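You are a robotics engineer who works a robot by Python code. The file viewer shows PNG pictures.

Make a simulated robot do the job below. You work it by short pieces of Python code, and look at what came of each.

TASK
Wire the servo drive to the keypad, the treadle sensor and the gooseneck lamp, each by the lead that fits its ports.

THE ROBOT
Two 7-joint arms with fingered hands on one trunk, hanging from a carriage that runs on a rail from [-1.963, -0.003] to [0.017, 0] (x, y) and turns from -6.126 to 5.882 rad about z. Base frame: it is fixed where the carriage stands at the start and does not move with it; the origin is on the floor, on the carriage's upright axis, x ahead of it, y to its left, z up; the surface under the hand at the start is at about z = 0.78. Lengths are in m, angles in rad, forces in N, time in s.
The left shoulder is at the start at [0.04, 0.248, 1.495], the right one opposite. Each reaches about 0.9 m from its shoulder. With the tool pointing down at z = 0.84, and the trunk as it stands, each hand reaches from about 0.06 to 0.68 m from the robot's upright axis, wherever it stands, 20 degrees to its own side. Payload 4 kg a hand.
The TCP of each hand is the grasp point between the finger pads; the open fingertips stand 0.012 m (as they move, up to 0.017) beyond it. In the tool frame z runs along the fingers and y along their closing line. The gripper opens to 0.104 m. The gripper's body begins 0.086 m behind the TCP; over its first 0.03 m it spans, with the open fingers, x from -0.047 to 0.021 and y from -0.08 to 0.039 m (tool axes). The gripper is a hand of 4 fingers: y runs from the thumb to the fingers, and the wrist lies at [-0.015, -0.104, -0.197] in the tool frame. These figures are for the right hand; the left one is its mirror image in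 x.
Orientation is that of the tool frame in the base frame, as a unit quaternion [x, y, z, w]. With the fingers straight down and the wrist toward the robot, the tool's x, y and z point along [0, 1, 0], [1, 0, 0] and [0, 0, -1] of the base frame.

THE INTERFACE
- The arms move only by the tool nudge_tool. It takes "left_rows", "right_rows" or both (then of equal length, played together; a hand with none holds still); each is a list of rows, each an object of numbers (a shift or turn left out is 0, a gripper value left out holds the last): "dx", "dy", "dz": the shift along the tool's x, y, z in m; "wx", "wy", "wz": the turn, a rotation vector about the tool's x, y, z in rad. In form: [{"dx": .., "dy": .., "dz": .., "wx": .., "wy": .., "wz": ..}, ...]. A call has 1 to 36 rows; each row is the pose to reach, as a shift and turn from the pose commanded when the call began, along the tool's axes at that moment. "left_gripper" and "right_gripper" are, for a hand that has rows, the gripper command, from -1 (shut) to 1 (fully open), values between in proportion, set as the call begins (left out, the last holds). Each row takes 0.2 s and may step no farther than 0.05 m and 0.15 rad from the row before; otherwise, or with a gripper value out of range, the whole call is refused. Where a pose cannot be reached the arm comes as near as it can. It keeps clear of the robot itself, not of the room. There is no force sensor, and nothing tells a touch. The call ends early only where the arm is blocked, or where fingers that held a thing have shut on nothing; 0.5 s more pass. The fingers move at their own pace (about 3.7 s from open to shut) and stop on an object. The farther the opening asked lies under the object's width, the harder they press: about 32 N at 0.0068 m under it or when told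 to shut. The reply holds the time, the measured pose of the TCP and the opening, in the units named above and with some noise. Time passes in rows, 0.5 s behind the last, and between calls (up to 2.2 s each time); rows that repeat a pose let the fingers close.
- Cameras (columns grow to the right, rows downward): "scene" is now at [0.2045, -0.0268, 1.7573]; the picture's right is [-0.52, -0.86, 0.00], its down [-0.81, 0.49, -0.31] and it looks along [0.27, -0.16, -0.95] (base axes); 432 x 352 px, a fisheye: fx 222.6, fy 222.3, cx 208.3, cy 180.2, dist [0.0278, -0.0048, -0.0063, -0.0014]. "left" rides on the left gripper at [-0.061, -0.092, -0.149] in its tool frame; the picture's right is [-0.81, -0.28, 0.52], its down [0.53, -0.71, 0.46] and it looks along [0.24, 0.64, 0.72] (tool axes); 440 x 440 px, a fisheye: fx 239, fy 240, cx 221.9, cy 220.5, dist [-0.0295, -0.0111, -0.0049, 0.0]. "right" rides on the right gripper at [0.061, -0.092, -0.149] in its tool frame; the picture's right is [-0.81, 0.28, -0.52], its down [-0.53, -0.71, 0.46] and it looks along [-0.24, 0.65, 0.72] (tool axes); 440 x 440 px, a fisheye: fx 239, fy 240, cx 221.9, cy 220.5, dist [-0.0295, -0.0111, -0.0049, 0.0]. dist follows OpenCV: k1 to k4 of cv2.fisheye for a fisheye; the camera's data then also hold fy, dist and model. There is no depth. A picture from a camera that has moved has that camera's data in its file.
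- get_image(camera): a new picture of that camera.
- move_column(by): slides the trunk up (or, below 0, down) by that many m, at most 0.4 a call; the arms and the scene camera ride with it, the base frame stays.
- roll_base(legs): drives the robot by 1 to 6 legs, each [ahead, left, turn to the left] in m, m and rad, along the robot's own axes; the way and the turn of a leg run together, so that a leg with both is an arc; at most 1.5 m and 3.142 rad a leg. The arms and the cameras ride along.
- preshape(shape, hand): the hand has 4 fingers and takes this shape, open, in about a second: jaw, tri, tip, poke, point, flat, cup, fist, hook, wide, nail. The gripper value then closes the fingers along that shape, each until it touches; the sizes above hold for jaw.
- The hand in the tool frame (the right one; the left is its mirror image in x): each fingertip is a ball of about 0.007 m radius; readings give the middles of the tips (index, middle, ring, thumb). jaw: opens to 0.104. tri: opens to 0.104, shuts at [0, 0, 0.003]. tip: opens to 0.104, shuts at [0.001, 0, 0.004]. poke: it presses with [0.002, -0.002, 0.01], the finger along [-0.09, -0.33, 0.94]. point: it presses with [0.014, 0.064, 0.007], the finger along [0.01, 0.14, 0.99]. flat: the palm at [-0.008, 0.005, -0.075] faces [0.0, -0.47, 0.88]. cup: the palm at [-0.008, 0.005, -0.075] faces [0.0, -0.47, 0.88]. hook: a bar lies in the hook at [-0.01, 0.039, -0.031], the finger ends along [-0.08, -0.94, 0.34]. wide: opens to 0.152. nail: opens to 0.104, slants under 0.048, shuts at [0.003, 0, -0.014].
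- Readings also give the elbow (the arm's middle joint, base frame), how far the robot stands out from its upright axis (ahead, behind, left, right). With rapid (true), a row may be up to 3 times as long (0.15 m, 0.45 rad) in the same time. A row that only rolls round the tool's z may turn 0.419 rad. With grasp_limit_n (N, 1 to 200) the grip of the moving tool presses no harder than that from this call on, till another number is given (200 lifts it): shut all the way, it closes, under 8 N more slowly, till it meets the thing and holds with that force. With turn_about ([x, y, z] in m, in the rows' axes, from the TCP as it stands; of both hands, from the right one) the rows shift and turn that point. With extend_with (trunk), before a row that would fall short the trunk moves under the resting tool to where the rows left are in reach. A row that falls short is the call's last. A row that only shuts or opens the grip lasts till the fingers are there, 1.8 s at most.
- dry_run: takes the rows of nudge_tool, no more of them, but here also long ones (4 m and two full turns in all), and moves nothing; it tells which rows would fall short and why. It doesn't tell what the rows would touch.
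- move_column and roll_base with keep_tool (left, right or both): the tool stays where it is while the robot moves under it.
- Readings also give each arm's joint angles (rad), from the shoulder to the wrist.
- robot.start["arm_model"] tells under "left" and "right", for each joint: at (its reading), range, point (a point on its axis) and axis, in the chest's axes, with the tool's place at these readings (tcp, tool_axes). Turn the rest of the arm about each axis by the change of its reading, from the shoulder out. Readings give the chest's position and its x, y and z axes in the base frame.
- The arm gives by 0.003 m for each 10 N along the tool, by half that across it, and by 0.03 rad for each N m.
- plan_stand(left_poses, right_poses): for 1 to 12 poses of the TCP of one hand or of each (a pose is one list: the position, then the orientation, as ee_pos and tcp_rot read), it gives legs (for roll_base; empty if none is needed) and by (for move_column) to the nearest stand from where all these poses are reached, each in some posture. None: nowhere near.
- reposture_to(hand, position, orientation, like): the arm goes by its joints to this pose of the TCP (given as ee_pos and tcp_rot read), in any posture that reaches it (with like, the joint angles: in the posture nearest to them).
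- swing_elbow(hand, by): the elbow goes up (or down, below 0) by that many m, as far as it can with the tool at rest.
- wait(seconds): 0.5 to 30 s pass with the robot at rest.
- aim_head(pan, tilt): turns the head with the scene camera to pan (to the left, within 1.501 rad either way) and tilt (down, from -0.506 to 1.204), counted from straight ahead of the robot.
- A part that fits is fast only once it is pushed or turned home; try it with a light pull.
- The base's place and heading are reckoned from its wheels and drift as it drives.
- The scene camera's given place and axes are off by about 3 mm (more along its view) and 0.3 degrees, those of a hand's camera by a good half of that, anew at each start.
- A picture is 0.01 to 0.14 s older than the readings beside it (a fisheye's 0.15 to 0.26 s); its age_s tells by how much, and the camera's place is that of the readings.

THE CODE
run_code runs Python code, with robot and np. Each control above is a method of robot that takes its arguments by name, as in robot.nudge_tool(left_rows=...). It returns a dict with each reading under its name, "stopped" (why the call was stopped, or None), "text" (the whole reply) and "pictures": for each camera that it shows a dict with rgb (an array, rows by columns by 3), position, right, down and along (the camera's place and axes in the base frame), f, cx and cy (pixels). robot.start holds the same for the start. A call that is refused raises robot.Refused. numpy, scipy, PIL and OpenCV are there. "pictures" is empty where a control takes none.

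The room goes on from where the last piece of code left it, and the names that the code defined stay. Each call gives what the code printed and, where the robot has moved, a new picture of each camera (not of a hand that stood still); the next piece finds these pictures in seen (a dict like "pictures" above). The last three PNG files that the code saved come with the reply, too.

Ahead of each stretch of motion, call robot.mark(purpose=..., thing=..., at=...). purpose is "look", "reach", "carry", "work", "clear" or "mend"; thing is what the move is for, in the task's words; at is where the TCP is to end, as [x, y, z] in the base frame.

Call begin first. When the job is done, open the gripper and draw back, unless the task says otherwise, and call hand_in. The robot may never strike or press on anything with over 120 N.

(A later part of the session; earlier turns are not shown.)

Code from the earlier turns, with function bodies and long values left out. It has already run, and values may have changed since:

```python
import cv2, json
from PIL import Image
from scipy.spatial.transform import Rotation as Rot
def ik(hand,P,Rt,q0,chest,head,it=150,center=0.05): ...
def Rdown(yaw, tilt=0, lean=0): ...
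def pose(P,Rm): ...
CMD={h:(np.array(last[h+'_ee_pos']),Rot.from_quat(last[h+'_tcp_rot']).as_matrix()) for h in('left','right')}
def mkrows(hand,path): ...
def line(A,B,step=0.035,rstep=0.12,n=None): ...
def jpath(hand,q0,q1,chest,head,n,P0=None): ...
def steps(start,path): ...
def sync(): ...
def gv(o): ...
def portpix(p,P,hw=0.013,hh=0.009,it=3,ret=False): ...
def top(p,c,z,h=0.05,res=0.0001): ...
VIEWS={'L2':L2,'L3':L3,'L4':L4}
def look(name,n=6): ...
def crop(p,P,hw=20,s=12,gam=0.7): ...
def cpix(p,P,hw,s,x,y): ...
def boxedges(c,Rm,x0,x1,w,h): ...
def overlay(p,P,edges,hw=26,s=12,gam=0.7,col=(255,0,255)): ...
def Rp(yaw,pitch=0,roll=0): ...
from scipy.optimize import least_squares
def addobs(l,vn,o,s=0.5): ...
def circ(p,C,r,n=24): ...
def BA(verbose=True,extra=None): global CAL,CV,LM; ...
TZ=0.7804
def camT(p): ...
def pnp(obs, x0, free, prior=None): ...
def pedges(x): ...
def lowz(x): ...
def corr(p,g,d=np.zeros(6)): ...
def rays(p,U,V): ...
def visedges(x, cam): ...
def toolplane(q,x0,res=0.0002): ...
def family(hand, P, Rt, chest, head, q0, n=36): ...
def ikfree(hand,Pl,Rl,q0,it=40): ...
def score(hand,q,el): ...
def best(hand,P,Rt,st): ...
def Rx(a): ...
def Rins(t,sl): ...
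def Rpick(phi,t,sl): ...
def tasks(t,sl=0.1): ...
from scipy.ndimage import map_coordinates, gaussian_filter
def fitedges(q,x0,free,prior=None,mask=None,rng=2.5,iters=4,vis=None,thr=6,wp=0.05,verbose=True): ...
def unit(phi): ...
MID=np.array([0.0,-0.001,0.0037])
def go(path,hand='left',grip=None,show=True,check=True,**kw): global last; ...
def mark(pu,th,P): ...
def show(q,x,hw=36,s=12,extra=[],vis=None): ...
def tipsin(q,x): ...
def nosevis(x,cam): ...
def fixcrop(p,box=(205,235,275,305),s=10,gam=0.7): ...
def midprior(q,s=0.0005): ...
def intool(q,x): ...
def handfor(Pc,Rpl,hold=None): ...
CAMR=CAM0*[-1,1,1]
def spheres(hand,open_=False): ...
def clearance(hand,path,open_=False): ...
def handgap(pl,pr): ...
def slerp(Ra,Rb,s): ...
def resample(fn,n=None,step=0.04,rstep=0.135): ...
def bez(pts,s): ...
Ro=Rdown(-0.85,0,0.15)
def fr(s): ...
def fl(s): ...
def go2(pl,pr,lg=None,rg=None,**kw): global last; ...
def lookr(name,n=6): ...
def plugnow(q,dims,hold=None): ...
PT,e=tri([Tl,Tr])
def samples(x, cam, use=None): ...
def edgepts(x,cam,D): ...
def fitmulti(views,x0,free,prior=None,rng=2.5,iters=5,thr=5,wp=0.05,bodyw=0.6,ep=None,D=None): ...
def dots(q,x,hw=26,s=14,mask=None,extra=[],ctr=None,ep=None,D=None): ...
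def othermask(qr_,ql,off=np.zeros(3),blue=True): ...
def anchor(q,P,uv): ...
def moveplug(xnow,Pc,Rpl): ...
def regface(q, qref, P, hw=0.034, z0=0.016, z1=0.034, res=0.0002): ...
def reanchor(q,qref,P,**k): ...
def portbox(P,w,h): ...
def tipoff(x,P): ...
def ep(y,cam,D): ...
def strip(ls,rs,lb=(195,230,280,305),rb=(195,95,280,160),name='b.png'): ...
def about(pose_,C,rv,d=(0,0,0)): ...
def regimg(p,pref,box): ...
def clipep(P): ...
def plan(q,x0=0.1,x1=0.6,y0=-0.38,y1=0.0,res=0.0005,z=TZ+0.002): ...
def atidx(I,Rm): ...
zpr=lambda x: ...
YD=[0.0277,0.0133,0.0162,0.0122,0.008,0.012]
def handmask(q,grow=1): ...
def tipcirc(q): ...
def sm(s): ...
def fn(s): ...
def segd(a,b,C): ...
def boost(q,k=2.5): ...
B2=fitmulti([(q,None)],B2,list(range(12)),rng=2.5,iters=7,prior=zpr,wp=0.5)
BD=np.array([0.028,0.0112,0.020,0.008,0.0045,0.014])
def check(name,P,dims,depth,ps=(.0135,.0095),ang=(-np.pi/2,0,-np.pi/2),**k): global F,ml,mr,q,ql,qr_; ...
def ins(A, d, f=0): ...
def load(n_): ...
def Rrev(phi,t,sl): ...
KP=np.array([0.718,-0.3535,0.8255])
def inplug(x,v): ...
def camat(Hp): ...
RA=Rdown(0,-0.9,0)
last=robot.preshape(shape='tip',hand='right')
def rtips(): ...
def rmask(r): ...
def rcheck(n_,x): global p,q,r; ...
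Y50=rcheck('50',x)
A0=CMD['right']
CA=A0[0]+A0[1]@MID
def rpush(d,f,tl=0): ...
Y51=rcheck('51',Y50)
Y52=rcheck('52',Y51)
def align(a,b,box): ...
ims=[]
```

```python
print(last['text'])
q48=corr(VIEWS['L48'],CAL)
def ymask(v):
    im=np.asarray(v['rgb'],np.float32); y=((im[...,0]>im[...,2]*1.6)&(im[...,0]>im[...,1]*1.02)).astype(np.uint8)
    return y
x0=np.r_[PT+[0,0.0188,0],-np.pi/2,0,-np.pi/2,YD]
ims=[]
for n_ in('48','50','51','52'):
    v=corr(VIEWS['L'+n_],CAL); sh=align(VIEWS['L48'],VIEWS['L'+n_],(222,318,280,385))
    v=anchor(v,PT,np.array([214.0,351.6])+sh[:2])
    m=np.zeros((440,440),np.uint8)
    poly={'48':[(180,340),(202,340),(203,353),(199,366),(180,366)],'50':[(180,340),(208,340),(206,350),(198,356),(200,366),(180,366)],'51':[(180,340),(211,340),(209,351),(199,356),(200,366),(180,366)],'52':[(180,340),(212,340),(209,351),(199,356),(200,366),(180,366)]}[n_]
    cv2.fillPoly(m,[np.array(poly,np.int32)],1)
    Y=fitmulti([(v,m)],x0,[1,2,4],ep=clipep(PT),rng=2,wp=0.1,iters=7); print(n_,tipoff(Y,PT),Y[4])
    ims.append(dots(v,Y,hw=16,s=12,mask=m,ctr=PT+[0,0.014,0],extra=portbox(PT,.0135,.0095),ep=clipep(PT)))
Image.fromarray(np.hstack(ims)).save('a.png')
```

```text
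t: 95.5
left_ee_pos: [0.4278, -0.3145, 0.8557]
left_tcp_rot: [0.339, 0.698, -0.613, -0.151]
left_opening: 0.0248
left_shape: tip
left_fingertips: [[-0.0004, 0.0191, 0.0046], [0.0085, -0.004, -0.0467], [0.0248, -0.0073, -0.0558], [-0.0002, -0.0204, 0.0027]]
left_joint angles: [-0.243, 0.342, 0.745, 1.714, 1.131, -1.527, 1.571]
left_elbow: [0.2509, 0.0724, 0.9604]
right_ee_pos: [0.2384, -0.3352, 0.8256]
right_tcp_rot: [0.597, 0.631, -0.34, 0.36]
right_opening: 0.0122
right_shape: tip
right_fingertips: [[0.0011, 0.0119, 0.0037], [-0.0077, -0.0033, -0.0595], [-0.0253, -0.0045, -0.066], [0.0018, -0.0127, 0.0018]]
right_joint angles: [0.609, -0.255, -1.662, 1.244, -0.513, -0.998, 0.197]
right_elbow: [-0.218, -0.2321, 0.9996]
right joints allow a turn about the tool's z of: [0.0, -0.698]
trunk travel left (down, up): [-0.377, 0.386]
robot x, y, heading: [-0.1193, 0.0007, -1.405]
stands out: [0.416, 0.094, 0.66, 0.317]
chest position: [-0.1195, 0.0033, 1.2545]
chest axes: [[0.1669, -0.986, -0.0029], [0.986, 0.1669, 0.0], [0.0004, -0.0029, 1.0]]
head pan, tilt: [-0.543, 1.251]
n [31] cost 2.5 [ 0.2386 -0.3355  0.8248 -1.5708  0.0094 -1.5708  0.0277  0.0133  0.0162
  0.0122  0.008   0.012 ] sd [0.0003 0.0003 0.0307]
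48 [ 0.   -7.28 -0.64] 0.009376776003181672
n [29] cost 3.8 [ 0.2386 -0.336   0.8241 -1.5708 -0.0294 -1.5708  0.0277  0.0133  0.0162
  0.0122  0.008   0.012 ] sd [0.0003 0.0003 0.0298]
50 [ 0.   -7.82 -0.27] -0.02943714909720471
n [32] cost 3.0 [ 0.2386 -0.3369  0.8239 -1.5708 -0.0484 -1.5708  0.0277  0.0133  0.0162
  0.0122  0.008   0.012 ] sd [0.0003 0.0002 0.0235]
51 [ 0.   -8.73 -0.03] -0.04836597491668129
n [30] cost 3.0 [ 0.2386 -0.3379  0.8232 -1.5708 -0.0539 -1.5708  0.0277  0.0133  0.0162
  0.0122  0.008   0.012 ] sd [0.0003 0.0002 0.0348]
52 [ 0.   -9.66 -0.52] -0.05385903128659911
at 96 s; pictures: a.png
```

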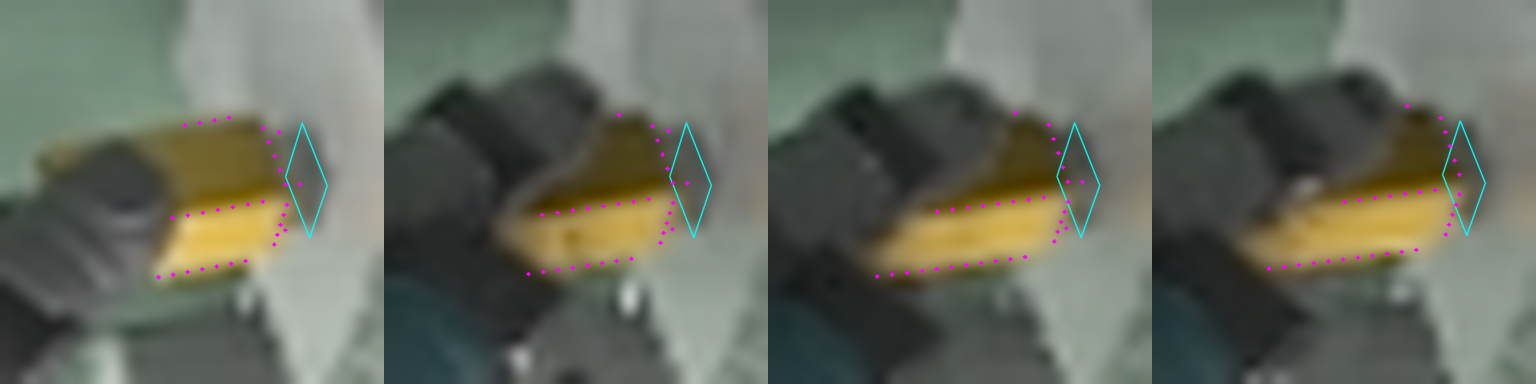

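```python
A1=CMD['right']; C1=A1[0]+A1[1]@MID
path=[about(A1,C1,np.array([0.14,0,-0.03])*s,np.array([0.001,-0.002,0.0015])*s) for s in(0.34,0.67,1)]
mark('work','treadle lead (yellow), plug into the treadle sensor',path[-1][0])
go(path,hand='right')
Y53=rcheck('53',Y52)
def tgap(names):
    ims=[]
    for n_ in names:
        v=align(VIEWS['L48'],VIEWS[n_],(222,318,280,385))
        im=np.asarray(VIEWS[n_]['rgb'],np.float32)*v[2]
        ys,xs=np.mgrid[338:368:1/13,194:224:1/13]
        c=np.stack([map_coordinates(im[...,k],[ys+v[1],xs+v[0]],order=3) for k in range(3)],-1)
        c=(np.clip(c/255,0,1)**.7*255).astype(np.uint8); c[::8,286]=[255,0,0]; ims.append(c); print(n_,v)
    Image.fromarray(np.hstack(ims)).save('b.png')
tgap(['L50','L51','L52','L53'])
```

```text
t 96.6 stopped None pos [ 0.239  -0.3378  0.8271] err mm [ 1.1 13.6 -0.2] rot err [ 0.0144 -0.0005  0.0073] open 0.0116 
 q [0.609, -0.257, -1.585, 1.265, -0.365, -0.998, 0.143] elbow [-0.2179, -0.2347, 1.0071] chest [-0.1195, 0.0029, 1.2545] tips [0.0011, 0.0114, 0.0029] [0.0021, -0.0129, 0.0013]
L53 cam in tool [-0.0625 -0.09   -0.1494]
n [30] cost 9.1 [ 0.2432 -0.3366  0.8238 -1.5627 -0.0275 -1.5262  0.0277  0.0133  0.0162
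  0.0122  0.008   0.012 ] sd [0.0007 0.001  0.0003]
n [33] cost 12.7 [ 0.2431 -0.3359  0.8239 -1.5513 -0.0017 -1.5853  0.0277  0.0133  0.0162
  0.0122  0.008   0.012 ] sd [0.0006 0.0008 0.0003 0.0273 0.0201 0.0204]
tips-plug [[7.3, -3.2, 0.6], [-17.0, -1.9, 0.7]] cam lag [-1.8 13.   1.4]
L50 [ 0.0051 -0.0227  0.9991]
L51 [ 2.3228 -0.0238  1.0337]
L52 [ 2.46   -0.1885  1.0267]
L53 [ 2.5884 -0.3509  1.0553]
at 97 s; pictures: scene, right, a.png, b.png
```

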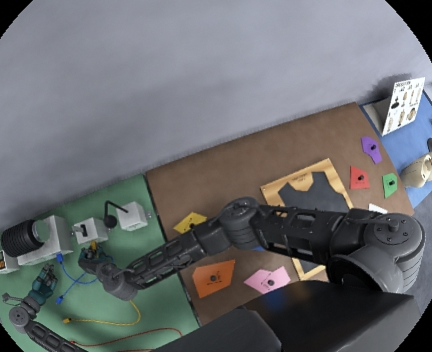

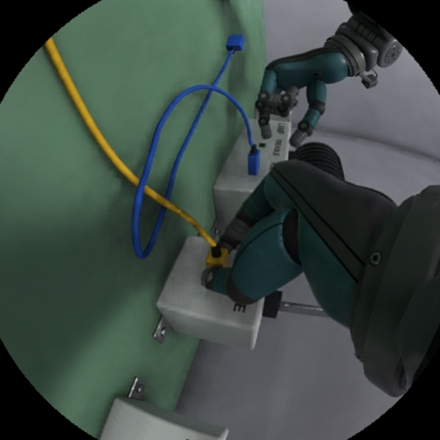

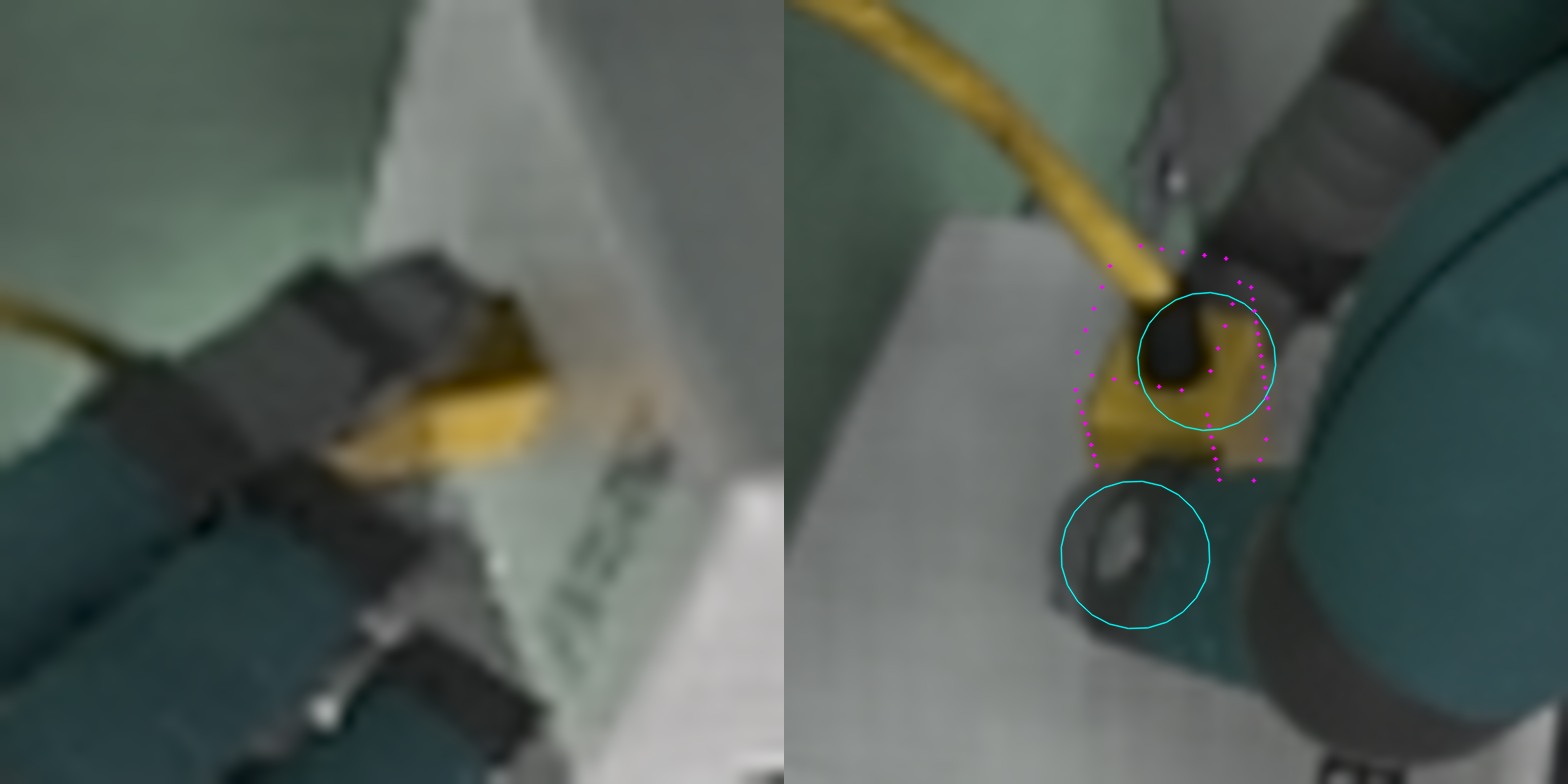

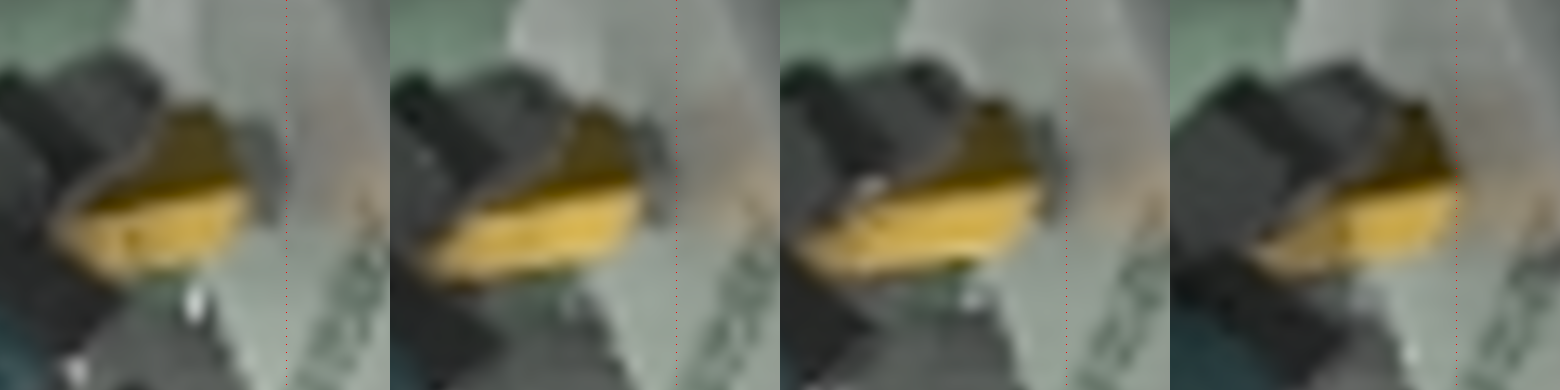

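```python
A2=CMD['right']
Ur=(np.array([A0[0][0],A2[0][1]+0.0155,A0[0][2]+0.0008]),RA); print(Ur[0]-A0[0])
Pull=(Ur[0]+[0,0.0035,0],RA)
mark('work','treadle lead (yellow), light pull at the treadle sensor',Pull[0])
go(line(A2,Ur,n=3)+[Pull],hand='right',grip=-1,grasp_limit_n=16)
p=look('L54'); r=lookr('R54'); print('cam lag',((r['position']-CMD['right'][0]-CMD['right'][1]@CAMR)*1000).round(1))
tgap(['L50','L52','L53','L54'])
```

```text
[ 0.     -0.0055  0.0008]
t 97.8 stopped None pos [ 0.2376 -0.3364  0.827 ] err mm [-1.3 -4.   0.4] rot err [-0.009  -0.0044  0.0006] open 0.0105 
 q [0.674, -0.276, -1.676, 1.257, -0.33, -1.052, 0.244] elbow [-0.2111, -0.2443, 1.0163] chest [-0.1198, -0.0019, 1.2544] tips [0.0061, 0.0107, 0.0032] [0.0004, -0.0145, 0.0028]
L54 cam in tool [-0.0614 -0.0931 -0.1495]
cam lag [-1.6 -3.7 -1.2]
L50 [ 0.0051 -0.0227  0.9991]
L52 [ 2.46   -0.1885  1.0267]
L53 [ 2.5884 -0.3509  1.0553]
L54 [-0.0763 -0.2078  1.0138]
at 98 s; pictures: scene, left, b.png
```

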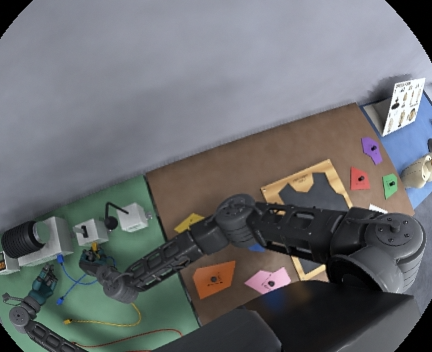

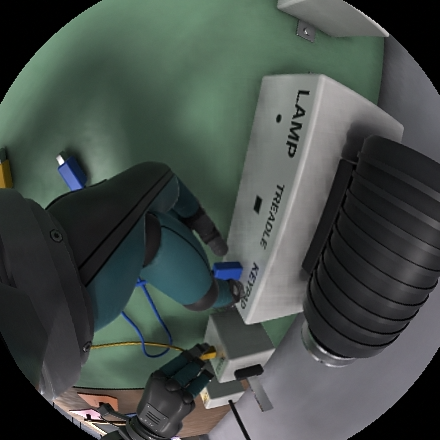

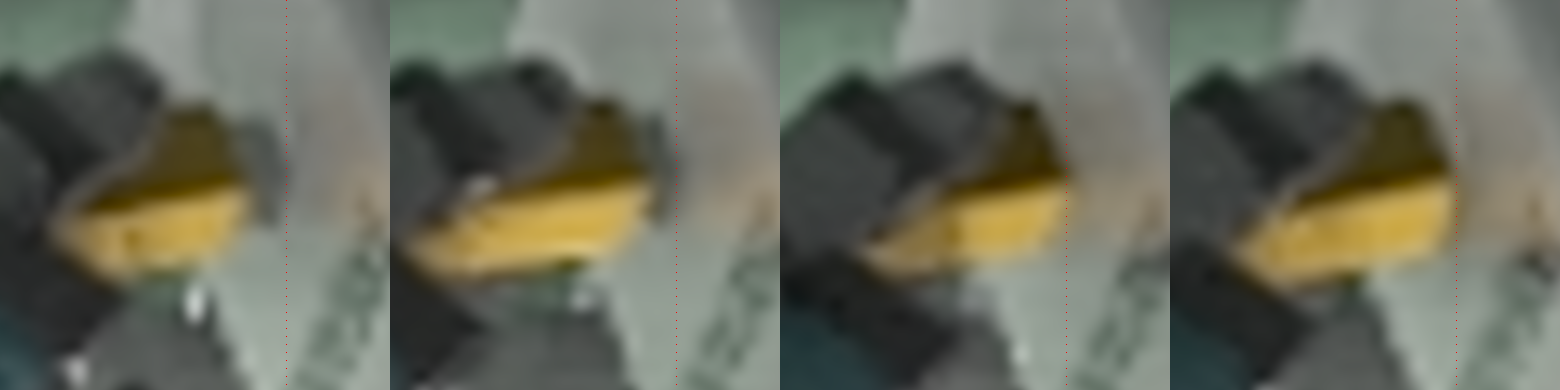

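```python
q47=corr(VIEWS['L47'],CAL); r47=VIEWS['R47']
x=np.r_[B2[:2],TZ+0.0105,0.56,0,0,BD]
B2a=fitmulti([(corr(VIEWS['L42'],CAL),None),(VIEWS['R42'],None)],x,[0,1,2,3],rng=3,iters=7)
q54=corr(VIEWS['L50'],CAL)
Image.fromarray(np.hstack([dots(q54,B2a,hw=30,s=8),dots(VIEWS['R50'],B2a,hw=20,s=12),dots(VIEWS['R42'],B2a,hw=20,s=12)])).save('a.png')
Rv=Rrev(B2a[3],0.8,0.1); Pv=np.r_[B2a[:2],TZ+0.0108]-unit(B2a[3])[0]*0.002-Rv@MID
hold=(Rv.T@(np.r_[B2a[:2],TZ+0.01]-Pv),Rv.T@Rp(B2a[3]))
RPK=Rp(-np.pi/2,0,np.pi/2)
pre=(Pv+[0,0,0.03],Rv)
P0,R0c=CMD['left']
pl=resample(lambda s:(bez([P0,P0+[0.02,0.06,0.02],pre[0]+[0,0,0.05],pre[0]],s),slerp(R0c,Rv,min(1,s*1.05))),step=0.02,rstep=0.14)
print(len(pl),clearance('left',pl))
Hk=handfor(KP+[0,0.065,0.022],RPK,hold); Hk2=handfor(KP+[0,0.0,0.0],RPK,hold)
pc=resample(lambda s:(bez([Pv,Pv+[0,0,0.07],Hk[0]+[-0.03,0.08,0.02],Hk[0]],s),slerp(Rv,Hk[1],s)),step=0.025,rstep=0.14)
print(len(pc),clearance('left',pc))
print(robot.dry_run(left_rows=mkrows('left',pl[1::2]+[(Pv,Rv)]+pc[1::2]+[Hk,Hk2]))['text'])
def show(path,qq=None,hand='left',st=1):
    qq=np.array(last[hand+'_joint angles']) if qq is None else qq; ch=np.array(last['chest position']); hd=-1.405
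    for k,(P,Rm) in enumerate(path):
        qq,e,el,mg=ik(hand,P,Rm,qq,ch,hd,it=40,center=0.01)
        if k%st==0 or k==len(path)-1: print(P.round(3),qq.round(2),'el',el.round(2),'wr',(P+Rm@np.array([0.015,-0.104,-0.197])).round(3),round(e,4))
    return qq
show(pl+pc+[Hk2],st=2)
```

```text
n [90, 51] cost 87.1 [ 0.4792 -0.1946  0.7924  0.5856  0.      0.      0.028   0.0112  0.02
  0.008   0.0045  0.014 ] sd [0.0001 0.0001 0.0001 0.0045]
20 {'drive': 0.036, 'table': 0.033}
18 {'table': 0.015}
left hand would fall short: row 14, 15, 16, 17, 18, 19 (row 14: the arm would meet the robot's body; short by 0.004 m and 0.803 rad; another posture of the arm reaches the last pose; with extend_with the robot looks for a place from which the rows are in reach)
left fingertips at the last pose, as now bent (base frame): [[0.717, -0.352, 0.806], [0.678, -0.323, 0.834], [0.659, -0.328, 0.838], [0.719, -0.354, 0.845]]
[ 0.432 -0.309  0.859] [-0.31  0.44  0.71  1.74  1.16 -1.51  1.54] el [0.27 0.09 0.98] wr [ 0.515 -0.166  1.009] 0.0
[ 0.438 -0.291  0.864] [-0.41  0.59  0.65  1.79  1.15 -1.49  1.47] el [0.31 0.11 1.01] wr [ 0.514 -0.177  1.04 ] 0.0
[ 0.444 -0.275  0.867] [-0.49  0.71  0.62  1.85  1.09 -1.49  1.39] el [0.34 0.12 1.03] wr [ 0.503 -0.188  1.064] 0.0
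[ 0.45  -0.259  0.868] [-0.55  0.78  0.6   1.92  0.98 -1.5   1.3 ] el [0.35 0.13 1.06] wr [ 0.484 -0.198  1.08 ] 0.0
[ 0.456 -0.244  0.868] [-0.59  0.82  0.58  1.99  0.83 -1.52  1.2 ] el [0.36 0.13 1.07] wr [ 0.459 -0.205  1.087] 0.0
[ 0.462 -0.231  0.865] [-0.62  0.83  0.54  2.07  0.65 -1.53  1.09] el [0.36 0.14 1.07] wr [ 0.429 -0.208  1.085] 0.0
[ 0.466 -0.219  0.861] [-0.65  0.82  0.48  2.13  0.44 -1.52  0.96] el [0.36 0.14 1.07] wr [ 0.397 -0.206  1.073] 0.0
[ 0.47  -0.21   0.855] [-0.67  0.77  0.4   2.18  0.18 -1.49  0.82] el [0.34 0.15 1.06] wr [ 0.365 -0.199  1.051] 0.0
[ 0.473 -0.203  0.846] [-0.69  0.69  0.32  2.2  -0.09 -1.41  0.66] el [0.32 0.17 1.05] wr [ 0.336 -0.186  1.021] 0.0
[ 0.475 -0.199  0.835] [-0.71  0.59  0.25  2.19 -0.37 -1.28  0.53] el [0.29 0.18 1.03] wr [ 0.312 -0.169  0.984] 0.0
[ 0.477 -0.198  0.805] [-0.71  0.53  0.18  2.09 -0.54 -1.14  0.41] el [0.27 0.18 1.02] wr [ 0.304 -0.16   0.94 ] 0.0
[ 0.491 -0.199  0.823] [-0.75  0.56  0.22  2.12 -0.53 -1.08  0.16] el [0.28 0.19 1.03] wr [ 0.312 -0.152  0.949] 0.0
[ 0.516 -0.201  0.838] [-0.78  0.58  0.29  2.11 -0.48 -0.97 -0.12] el [0.29 0.19 1.04] wr [ 0.334 -0.144  0.955] 0.0
[ 0.548 -0.204  0.848] [-0.8   0.6   0.36  2.06 -0.39 -0.85 -0.41] el [0.29 0.2  1.05] wr [ 0.367 -0.135  0.959] 0.0
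[ 0.584 -0.211  0.854] [-0.82  0.65  0.43  1.99 -0.26 -0.72 -0.73] el [0.31 0.2  1.06] wr [ 0.406 -0.129  0.961] 0.0
[ 0.621 -0.22   0.857] [-0.83  0.74  0.48  1.88 -0.11 -0.61 -1.04] el [0.33 0.19 1.08] wr [ 0.449 -0.126  0.963] 0.0
[ 0.656 -0.233  0.857] [-0.85  0.87  0.48  1.76  0.05 -0.51 -1.31] el [0.36 0.17 1.1 ] wr [ 0.492 -0.127  0.965] 0.0
[ 0.686 -0.25   0.855] [-0.88  1.04  0.44  1.63  0.19 -0.42 -1.54] el [0.4  0.15 1.13] wr [ 0.531 -0.135  0.967] 0.0
[ 0.708 -0.271  0.85 ] [-0.88  1.23  0.33  1.5   0.3  -0.34 -1.7 ] el [0.43 0.11 1.17] wr [ 0.563 -0.15   0.969] 0.0
[ 0.715 -0.349  0.825] [-0.04  1.3  -0.52  1.26  0.43 -0.33 -1.86] el [0.44 0.03 1.15] wr [ 0.574 -0.226  0.948] 0.0
at 98 s; pictures: scene, a.png
```

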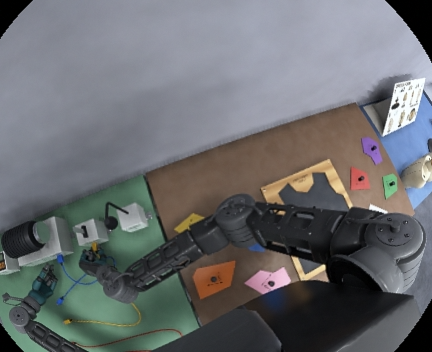

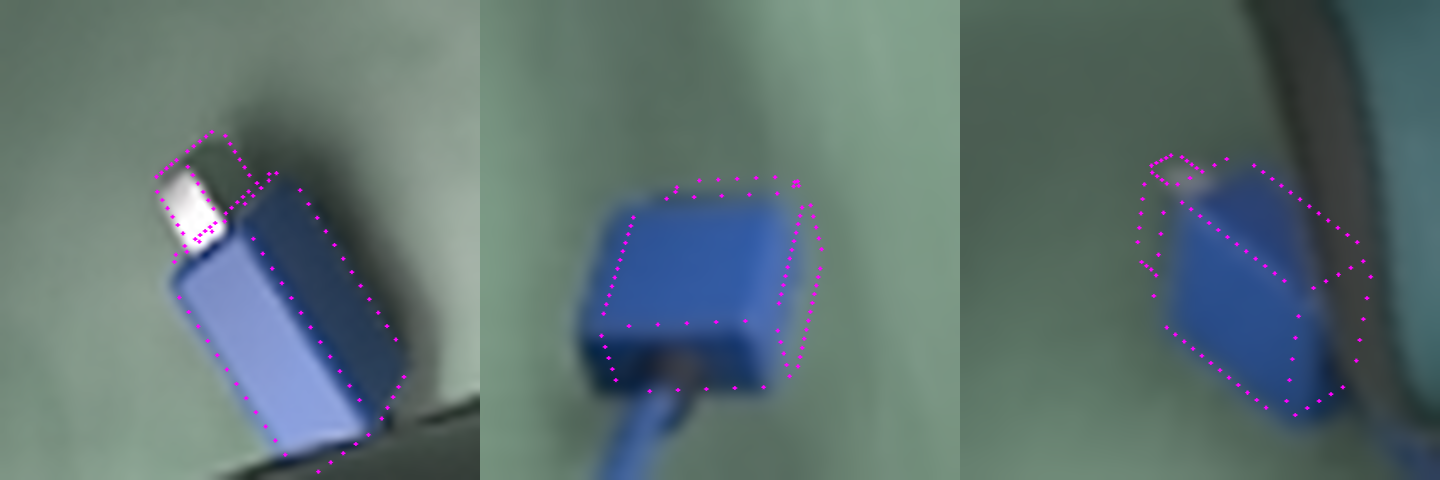

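```python
camr=np.array([0.11,-0.16,1.005]); Po=camr-Ro@CAMR
Pr0=Ur[0]
prr=resample(lambda s:(bez([Pr0,Pr0+[0,0.02,0.05],Po+[0.04,-0.01,0.04],Po],s),slerp(RA,Ro,np.clip((s-0.15)/0.85,0,1))),step=0.02,rstep=0.135)
print(len(prr),clearance('right',prr))
L=pl[1::2]+[(Pv,Rv)]+pc+[Hk2]
Rr_=[prr[min(len(prr)-1,2*k+1)] for k in range(len(L))]
print(robot.dry_run(left_rows=mkrows('left',L),right_rows=mkrows('right',Rr_))['text'])
print(robot.dry_run(left_rows=mkrows('left',L))['text'])
```

```text
11 {'lamp': 0.047, 'neck': 0.045, 'head': 0.037, 'treadle': 0.016, 'lever': 0.033}
left hand would fall short: row 24, 25, 26, 27, 28, 29, 30 (row 24: joint 1, 5 at its end (1 is at the shoulder); short by 0.009 m and 0.07 rad; another posture of the arm reaches the last pose; with extend_with the robot looks for a place from which the rows are in reach)
left fingertips at the last pose, as now bent (base frame): [[0.717, -0.352, 0.806], [0.678, -0.323, 0.834], [0.659, -0.328, 0.838], [0.719, -0.354, 0.845]]
right fingertips at the last pose, as now bent (base frame): [[0.121, -0.255, 0.839], [0.107, -0.261, 0.903], [0.095, -0.272, 0.91], [0.1, -0.241, 0.843]]
left hand would fall short: row 24, 25, 26, 27, 28, 29, 30 (row 24: joint 1, 5 at its end (1 is at the shoulder); short by 0.009 m and 0.07 rad; another posture of the arm reaches the last pose; with extend_with the robot looks for a place from which the rows are in reach)
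left fingertips at the last pose, as now bent (base frame): [[0.717, -0.352, 0.806], [0.678, -0.323, 0.834], [0.659, -0.328, 0.838], [0.719, -0.354, 0.845]]
at 98 s; pictures: scene
```

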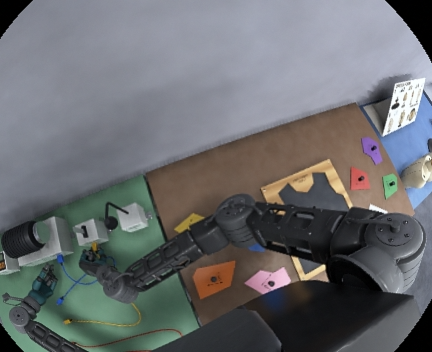

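```python
ch=np.array([-0.1194,0,1.255])
for nm,Hh in(('pick',(Pv,Rv)),('mid',pc[9]),('key',Hk2)):
    print(nm)
    for qq,el in family('left',*Hh,ch,-1.405,[0,0.3,0,1.5,-0.3,-1.2,1.0],n=24): 
        qq=(np.array(qq)+np.pi)%(2*np.pi)-np.pi
        if score('left',qq,el)>-0.1: print(qq.round(2),el.round(2),round(score('left',qq,el),2))
```

```text
pick
[-0.71  0.72  0.08  2.07 -0.48 -1.25  0.71] [0.32 0.17 1.05] 0.44
[-0.72  0.8   0.05  2.07 -0.45 -1.28  0.78] [0.34 0.16 1.06] 0.43
[-0.72  0.88  0.01  2.07 -0.42 -1.31  0.85] [0.36 0.16 1.08] 0.43
[-0.72  0.95 -0.03  2.07 -0.38 -1.34  0.91] [0.38 0.14 1.09] 0.43
[-0.71  1.03 -0.08  2.07 -0.35 -1.37  0.98] [0.39 0.13 1.11] 0.44
[-0.7   1.1  -0.13  2.07 -0.31 -1.39  1.05] [0.4  0.12 1.12] 0.45
[-0.67  1.17 -0.19  2.07 -0.28 -1.41  1.11] [0.42 0.11 1.13] 0.45
[-0.63  1.23 -0.26  2.07 -0.25 -1.43  1.17] [0.42 0.09 1.15] 0.45
[-0.58  1.29 -0.33  2.07 -0.22 -1.44  1.22] [0.43 0.08 1.16] 0.45
[-0.52  1.33 -0.42  2.07 -0.2  -1.44  1.26] [0.44 0.07 1.16] 0.45
[-0.45  1.36 -0.5   2.07 -0.18 -1.45  1.29] [0.44 0.07 1.17] 0.45
[-0.38  1.38 -0.59  2.07 -0.17 -1.46  1.32] [0.44 0.06 1.17] 0.45
[-0.3   1.4  -0.68  2.07 -0.16 -1.46  1.34] [0.44 0.05 1.18] 0.45
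[-0.22  1.41 -0.76  2.07 -0.15 -1.46  1.36] [0.45 0.05 1.18] 0.45
[-0.14  1.42 -0.85  2.07 -0.14 -1.46  1.37] [0.45 0.04 1.18] 0.45
[-0.06  1.43 -0.94  2.07 -0.13 -1.47  1.39] [0.45 0.04 1.19] 0.45
[ 0.02  1.44 -1.02  2.07 -0.12 -1.47  1.4 ] [0.45 0.04 1.19] 0.45
[ 0.1   1.45 -1.11  2.07 -0.12 -1.47  1.41] [0.45 0.03 1.19] 0.45
[ 0.18  1.45 -1.2   2.07 -0.11 -1.47  1.42] [0.45 0.03 1.19] 0.45
[ 0.26  1.45 -1.28  2.07 -0.1  -1.47  1.43] [0.45 0.03 1.19] 0.45
[ 0.35  1.46 -1.37  2.07 -0.1  -1.47  1.44] [0.45 0.03 1.19] 0.45
[ 0.43  1.46 -1.46  2.07 -0.09 -1.47  1.45] [0.45 0.02 1.2 ] 0.45
[ 0.51  1.46 -1.54  2.07 -0.09 -1.47  1.45] [0.45 0.02 1.2 ] 0.45
[ 0.59  1.46 -1.63  2.07 -0.08 -1.47  1.46] [0.45 0.02 1.2 ] 0.45
[-0.71  0.72  0.08  2.07 -0.48 -1.25  0.71] [0.32 0.17 1.05] 0.44
[-0.7   0.64  0.12  2.07 -0.5  -1.22  0.64] [0.3  0.18 1.04] 0.45
[-0.69  0.56  0.15  2.07 -0.53 -1.18  0.57] [0.28 0.18 1.03] 0.45
[-0.67  0.48  0.19  2.07 -0.55 -1.14  0.5 ] [0.26 0.18 1.01] 0.45
[-0.65  0.4   0.22  2.07 -0.57 -1.1   0.43] [0.24 0.18 1.  ] 0.45
[-0.63  0.32  0.25  2.07 -0.59 -1.06  0.36] [0.22 0.17 0.99] 0.45
[-0.61  0.25  0.29  2.07 -0.6  -1.02  0.29] [0.19 0.17 0.98] 0.45
[-0.59  0.17  0.32  2.07 -0.61 -0.98  0.22] [0.17 0.16 0.97] 0.37
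[-0.56  0.1   0.36  2.07 -0.62 -0.93  0.14] [0.15 0.15 0.97] 0.3
[-0.53  0.03  0.4   2.07 -0.63 -0.89  0.07] [0.13 0.14 0.96] 0.23
[-0.5  -0.04  0.44  2.07 -0.63 -0.85 -0.  ] [0.11 0.13 0.96] 0.16
[-0.47 -0.11  0.48  2.07 -0.62 -0.81 -0.08] [0.09 0.12 0.95] 0.09
[-0.43 -0.17  0.52  2.07 -0.61 -0.77 -0.16] [0.07 0.11 0.95] 0.03
[-0.4  -0.23  0.56  2.07 -0.6  -0.74 -0.23] [0.06 0.09 0.95] -0.03
[-0.36 -0.28  0.61  2.07 -0.58 -0.7  -0.31] [0.04 0.08 0.95] -0.08
mid
[-1.17  1.16  0.43  1.94 -0.34 -0.8  -0.19] [0.41 0.15 1.18] -0.02
[-1.24  1.21  0.45  1.94 -0.35 -0.81 -0.12] [0.42 0.14 1.2 ] -0.09
[-1.17  1.16  0.43  1.94 -0.34 -0.8  -0.19] [0.41 0.15 1.18] -0.02
[-1.11  1.1   0.41  1.94 -0.33 -0.78 -0.27] [0.4  0.16 1.17] 0.04
[-1.06  1.04  0.4   1.94 -0.32 -0.76 -0.36] [0.39 0.17 1.15] 0.1
[-1.01  0.98  0.4   1.94 -0.3  -0.74 -0.44] [0.38 0.18 1.14] 0.14
[-0.96  0.91  0.41  1.94 -0.28 -0.72 -0.53] [0.37 0.18 1.12] 0.19
[-0.92  0.85  0.41  1.94 -0.26 -0.7  -0.62] [0.36 0.19 1.11] 0.23
[-0.88  0.79  0.43  1.94 -0.24 -0.69 -0.72] [0.34 0.19 1.09] 0.27
[-0.85  0.74  0.44  1.94 -0.21 -0.67 -0.81] [0.33 0.19 1.08] 0.31
[-0.81  0.68  0.46  1.94 -0.18 -0.66 -0.9 ] [0.32 0.19 1.07] 0.34
[-0.78  0.62  0.47  1.94 -0.15 -0.65 -1.  ] [0.3  0.19 1.05] 0.38
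[-0.74  0.57  0.49  1.94 -0.12 -0.64 -1.09] [0.29 0.19 1.04] 0.41
[-0.71  0.52  0.51  1.94 -0.09 -0.64 -1.18] [0.28 0.19 1.03] 0.45
[-0.67  0.46  0.53  1.94 -0.06 -0.63 -1.28] [0.26 0.18 1.02] 0.48
[-0.64  0.41  0.55  1.94 -0.02 -0.63 -1.37] [0.25 0.18 1.01] 0.51
[-0.6   0.36  0.58  1.94  0.01 -0.63 -1.47] [0.24 0.17 1.  ] 0.55
[-0.57  0.31  0.6   1.94  0.04 -0.63 -1.56] [0.22 0.16 0.99] 0.51
[-0.53  0.26  0.63  1.94  0.08 -0.64 -1.66] [0.21 0.15 0.98] 0.46
[-0.5   0.21  0.66  1.94  0.11 -0.64 -1.75] [0.2  0.14 0.97] 0.41
[-0.46  0.17  0.69  1.94  0.14 -0.65 -1.84] [0.18 0.13 0.96] 0.37
[-0.42  0.12  0.72  1.94  0.17 -0.66 -1.94] [0.17 0.12 0.95] 0.32
[-0.37  0.07  0.75  1.94  0.2  -0.67 -2.03] [0.16 0.1  0.95] 0.27
[-0.33  0.03  0.79  1.94  0.22 -0.68 -2.12] [0.15 0.09 0.94] 0.23
[-0.29 -0.02  0.83  1.94  0.25 -0.69 -2.21] [0.14 0.08 0.94] 0.18
[-0.24 -0.06  0.87  1.94  0.27 -0.71 -2.3 ] [0.13 0.06 0.93] 0.14
key
[ 0.48  0.15  1.21  1.25  0.15 -0.91  2.37] [ 0.23 -0.14  0.98] 0.35
[ 0.42  0.17  1.15  1.25  0.18 -0.9   2.44] [ 0.24 -0.12  0.97] 0.37
[ 0.37  0.2   1.08  1.25  0.22 -0.89  2.51] [ 0.24 -0.11  0.97] 0.4
[ 0.31  0.23  1.01  1.25  0.26 -0.87  2.58] [ 0.25 -0.09  0.96] 0.42
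[ 0.26  0.26  0.95  1.25  0.29 -0.86  2.65] [ 0.25 -0.08  0.96] 0.36
[ 0.21  0.3   0.88  1.25  0.33 -0.84  2.72] [ 0.26 -0.06  0.96] 0.29
[ 0.17  0.34  0.82  1.25  0.36 -0.82  2.79] [ 0.27 -0.05  0.96] 0.21
[ 0.12  0.38  0.76  1.25  0.39 -0.8   2.86] [ 0.28 -0.03  0.97] 0.14
[ 0.08  0.42  0.69  1.25  0.43 -0.78  2.93] [ 0.29 -0.02  0.97] 0.07
[ 0.04  0.47  0.63  1.25  0.46 -0.76  3.  ] [ 0.3  -0.01  0.98] -0.0
[-0.    0.52  0.57  1.25  0.48 -0.73  3.08] [0.31 0.01 0.98] -0.08
[-0.07  0.63  0.46  1.25  0.53 -0.68 -3.06] [0.33 0.03 1.  ] -0.05
[-0.1   0.68  0.4   1.25  0.55 -0.65 -2.98] [0.34 0.03 1.01] 0.02
[-0.13  0.74  0.34  1.25  0.57 -0.62 -2.9 ] [0.35 0.04 1.02] 0.1
[-0.16  0.79  0.28  1.25  0.58 -0.59 -2.82] [0.36 0.05 1.03] 0.18
[-0.18  0.85  0.22  1.25  0.59 -0.56 -2.74] [0.37 0.05 1.04] 0.26
[-0.19  0.9   0.16  1.25  0.6  -0.53 -2.66] [0.38 0.05 1.06] 0.34
[-0.21  0.95  0.1   1.25  0.6  -0.5  -2.58] [0.39 0.05 1.07] 0.43
[-0.21  1.01  0.04  1.25  0.59 -0.48 -2.49] [0.4  0.05 1.08] 0.51
[-0.21  1.06 -0.03  1.25  0.59 -0.45 -2.41] [0.41 0.05 1.09] 0.59
[-0.21  1.1  -0.09  1.25  0.57 -0.43 -2.32] [0.42 0.05 1.1 ] 0.68
[-0.2   1.14 -0.16  1.25  0.55 -0.41 -2.24] [0.42 0.05 1.11] 0.76
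[-0.18  1.18 -0.23  1.25  0.53 -0.39 -2.16] [0.43 0.04 1.12] 0.85
[ 0.48  0.15  1.21  1.25  0.15 -0.91  2.37] [ 0.23 -0.14  0.98] 0.35
[ 0.53  0.13  1.28  1.25  0.11 -0.91  2.3 ] [ 0.23 -0.15  0.99] 0.33
[ 0.59  0.12  1.35  1.25  0.07 -0.92  2.23] [ 0.23 -0.17  0.99] 0.32
[ 0.65  0.11  1.42  1.25  0.03 -0.92  2.16] [ 0.23 -0.18  1.  ] 0.31
[ 0.7   0.1   1.49  1.25 -0.01 -0.92  2.1 ] [ 0.23 -0.19  1.01] 0.3
[ 0.76  0.1   1.56  1.25 -0.04 -0.92  2.03] [ 0.23 -0.21  1.02] 0.3
[ 0.82  0.1   1.63  1.25 -0.08 -0.92  1.96] [ 0.23 -0.22  1.04] 0.3
[ 0.88  0.1   1.7   1.25 -0.12 -0.91  1.89] [ 0.24 -0.23  1.05] 0.3
[ 0.94  0.11  1.77  1.25 -0.16 -0.9   1.83] [ 0.24 -0.24  1.06] 0.31
[ 1.    0.13  1.84  1.25 -0.19 -0.89  1.76] [ 0.24 -0.25  1.07] 0.33
[ 1.05  0.14  1.91  1.25 -0.23 -0.88  1.69] [ 0.25 -0.25  1.09] 0.34
[ 1.11  0.17  1.98  1.25 -0.27 -0.87  1.62] [ 0.26 -0.26  1.1 ] 0.37
[ 1.16  0.19  2.05  1.25 -0.3  -0.85  1.55] [ 0.27 -0.26  1.12] 0.39
[ 1.21  0.22  2.11  1.25 -0.34 -0.84  1.48] [ 0.27 -0.26  1.13] 0.42
[ 1.27  0.25  2.18  1.25 -0.37 -0.82  1.41] [ 0.28 -0.27  1.15] 0.39
[ 1.32  0.29  2.24  1.25 -0.4  -0.8   1.34] [ 0.29 -0.26  1.16] 0.32
[ 1.36  0.33  2.31  1.25 -0.43 -0.77  1.27] [ 0.3  -0.26  1.17] 0.26
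[ 1.41  0.37  2.37  1.25 -0.46 -0.75  1.2 ] [ 0.31 -0.26  1.19] 0.2
[ 1.45  0.41  2.43  1.25 -0.49 -0.72  1.12] [ 0.33 -0.25  1.2 ] 0.13
[ 1.49  0.46  2.49  1.25 -0.51 -0.7   1.05] [ 0.34 -0.25  1.21] 0.07
[ 1.53  0.51  2.55  1.25 -0.54 -0.67  0.97] [ 0.35 -0.24  1.22] 0.01
[ 1.57  0.56  2.61  1.25 -0.56 -0.64  0.9 ] [ 0.36 -0.23  1.23] -0.05
at 98 s; pictures: none, as the robot has not moved
```

```python
lift=(Pv+[0.003,0,0.04],Rv)
qa,_,_,_=ik('left',*lift,[-0.7,0.6,0.12,2.07,-0.5,-1.2,0.6],ch,-1.405,center=0)
qb,e,el,_=ik('left',*Hk,[-0.4,1.1,-0.0,1.35,0.5,-0.41,-2.1],ch,-1.405,center=0); print(qa,qb,e,el)
jp=jpath('left',qa,qb,ch,-1.405,20); print([a[0].round(3).tolist() for a in jp[::2]],clearance('left',jp))
head=pl[3::4]+[(Pv,Rv),lift]
def dr(path): 
    t=robot.dry_run(left_rows=mkrows('left',head+path))['text'].split('\n')[0]; print(len(head),len(path),t[:230])
dr(jp+[Hk2])
for a,b in((0.0,0.6),(0.4,1.0)):
    pc=resample(lambda s:(bez([lift[0],lift[0]+[0.02,0,0.03],Hk[0]+[-0.03,0.08,0.02],Hk[0]],s),slerp(Rv,Hk[1],np.clip((s-a)/(b-a),0,1))),step=0.03,rstep=0.14); dr(pc+[Hk2])
for rv in([0,0,-0.35],[0.35,0,0],[0,0.35,0],[0.2,0.25,-0.25]):
    pc=resample(lambda s:(bez([lift[0],lift[0]+[0.02,0,0.03],Hk[0]+[-0.03,0.05,0.02],Hk[0]],s),Rot.from_rotvec(np.array(rv)*4*s*(1-s)).as_matrix()@slerp(Rv,Hk[1],s)),step=0.03,rstep=0.14); print(rv,clearance('left',pc)); dr(pc+[Hk2])
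```

```text
[-0.7388  0.6353  0.2111  2.1735 -0.4343 -1.2555  0.547 ] [-0.7374  1.2211  0.2417  1.4336  0.5029 -0.3488 -2.0736] 3.658364944448424e-16 [0.4273 0.0996 1.1579]
[[0.488, -0.198, 0.825], [0.508, -0.199, 0.81], [0.53, -0.202, 0.799], [0.553, -0.207, 0.791], [0.578, -0.214, 0.788], [0.603, -0.223, 0.788], [0.629, -0.233, 0.792], [0.654, -0.246, 0.802], [0.679, -0.26, 0.816], [0.703, -0.276, 0.835]] {'table': -0.011}
7 21 left hand would fall short: row 12, 13, 14, 15, 16, 17, 18, 19, 20, 21, 22, 23, 24, 25, 26, 27, 28 (row 12: joint 5 at its end (1 is at the shoulder); short by 0.002 m and 0.105 rad; another posture of the arm reaches the last pos
7 23 left hand would fall short: row 21, 22, 23, 24, 25, 26, 27, 28, 29, 30 (row 21: joint 1, 5 at its end (1 is at the shoulder); short by 0.005 m and 0.07 rad; another posture of the arm reaches the last pose; with extend_with the ro
7 22 left hand would fall short: row 15, 16, 17, 18, 19, 25, 26, 27, 28, 29 (row 15: joint 5, 7 at its end (1 is at the shoulder); short by 0.002 m and 0.052 rad; another posture of the arm reaches the last pose; with extend_with the r
[0, 0, -0.35] {'table': 0.029}
7 20 left hand would fall short: row 25, 26, 27 (row 25: joint 1, 5 at its end (1 is at the shoulder); short by 0.008 m and 0.07 rad; another posture of the arm reaches the last pose; with extend_with the robot looks for a place from w
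[0.35, 0, 0] {'table': 0.029}
7 20 left hand would fall short: row 12, 13, 14, 15, 16, 17, 18, 19, 20, 21, 22, 23, 24, 25 (row 12: the arm would meet the robot's body; short by 0.002 m and 1.082 rad; another posture of the arm reaches the last pose; with extend_wit
[0, 0.35, 0] {'table': 0.029}
7 20 left hand would fall short: row 13, 14, 15, 16, 17, 18, 19, 20, 21 (row 13: the arm would meet the robot's body; short by 0.003 m and 1.012 rad; another posture of the arm reaches the last pose; with extend_with the robot looks fo
[0.2, 0.25, -0.25] {'table': 0.029}
7 20 left hand would fall short: row 12, 13, 14, 15, 16, 17, 18, 19, 20, 21 (row 12: the arm would meet the robot's body; short by 0.002 m and 1.152 rad; another posture of the arm reaches the last pose; with extend_with the robot look
at 98 s; pictures: scene
```

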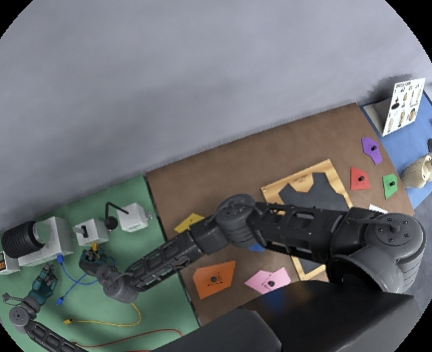

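```python
phi=0.57; ax,nn=unit(phi)
Rv=Rrev(phi,0.8,0.1); Pv=np.array([0.4785,-0.1938,TZ+0.0112])-ax*0.002-Rv@MID
P0,R0c=CMD['left']
pl=resample(lambda s:(bez([P0,P0+[0.02,0.06,0.02],Pv+[0,0,0.09],Pv+[0,0,0.06],Pv],s),slerp(R0c,Rv,min(1,s*1.1))),step=0.012,rstep=0.145)
pr=[Ur]*3+prr; pr+= [pr[-1]]*(len(pl)-len(pr))
print(len(pl),clearance('left',pl),handgap(pl,pr),[(a[0]-Pv).round(3).tolist() for a in pl[-6:]])
mark('reach','keypad lead (blue), second plug',Pv)
go2(pl,pr,rg=gv(0.034))
p=look('L55'); q=corr(p,CAL); r=lookr('R55')
x=np.r_[0.4785,-0.1938,TZ+0.01,phi,0,0,BD]
B55=fitmulti([(q,handmask(q))],x,[0,1,2,3],rng=3,wp=0.7)
print(tipsin(q,B55))
Image.fromarray(np.hstack([dots(q,B55,hw=32,s=12,mask=handmask(q),extra=tipcirc(q),ctr=B55[:3]),crop(r,PT+[0,.01,0],32,12)])).save('a.png')
```

```text
21 {'drive': 0.038, 'table': 0.004} 0.125 [[-0.001, -0.003, 0.048], [-0.001, -0.002, 0.04], [-0.0, -0.001, 0.032], [-0.0, -0.0, 0.023], [-0.0, -0.0, 0.012], [0.0, 0.0, 0.0]]
t 102.4 None [] [-0.1186, 0.0001, 1.2555]
left [ 0.4753 -0.1977  0.7941] [ 0.4 -0.8 -0.1] [-0.0012 -0.0001  0.0019] 0.0248 [-0.721, 1.026, -0.072, 2.07, -0.356, -1.354, 0.976] [0.3914, 0.1368, 1.1084]
right [ 0.1098 -0.2514  0.8443] [0.2 0.3 0.3] [-0.0068  0.0006  0.003 ] 0.0359 [0.621, -0.009, -1.473, 1.792, 0.202, -1.564, 1.019] [-0.2919, -0.262, 0.9941]
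L55 cam in tool [-0.0614 -0.0918 -0.1485]
n [54] cost 29.0 [ 0.4754 -0.1957  0.7896  0.5749  0.      0.      0.028   0.0112  0.02
  0.008   0.0045  0.014 ] sd [0.0009 0.0002 0.0003 0.0182]
[[  0.5868 -20.9924   1.8992]
 [  2.232   18.4975   0.5795]]
at 102 s; pictures: scene, right, left, a.png
```

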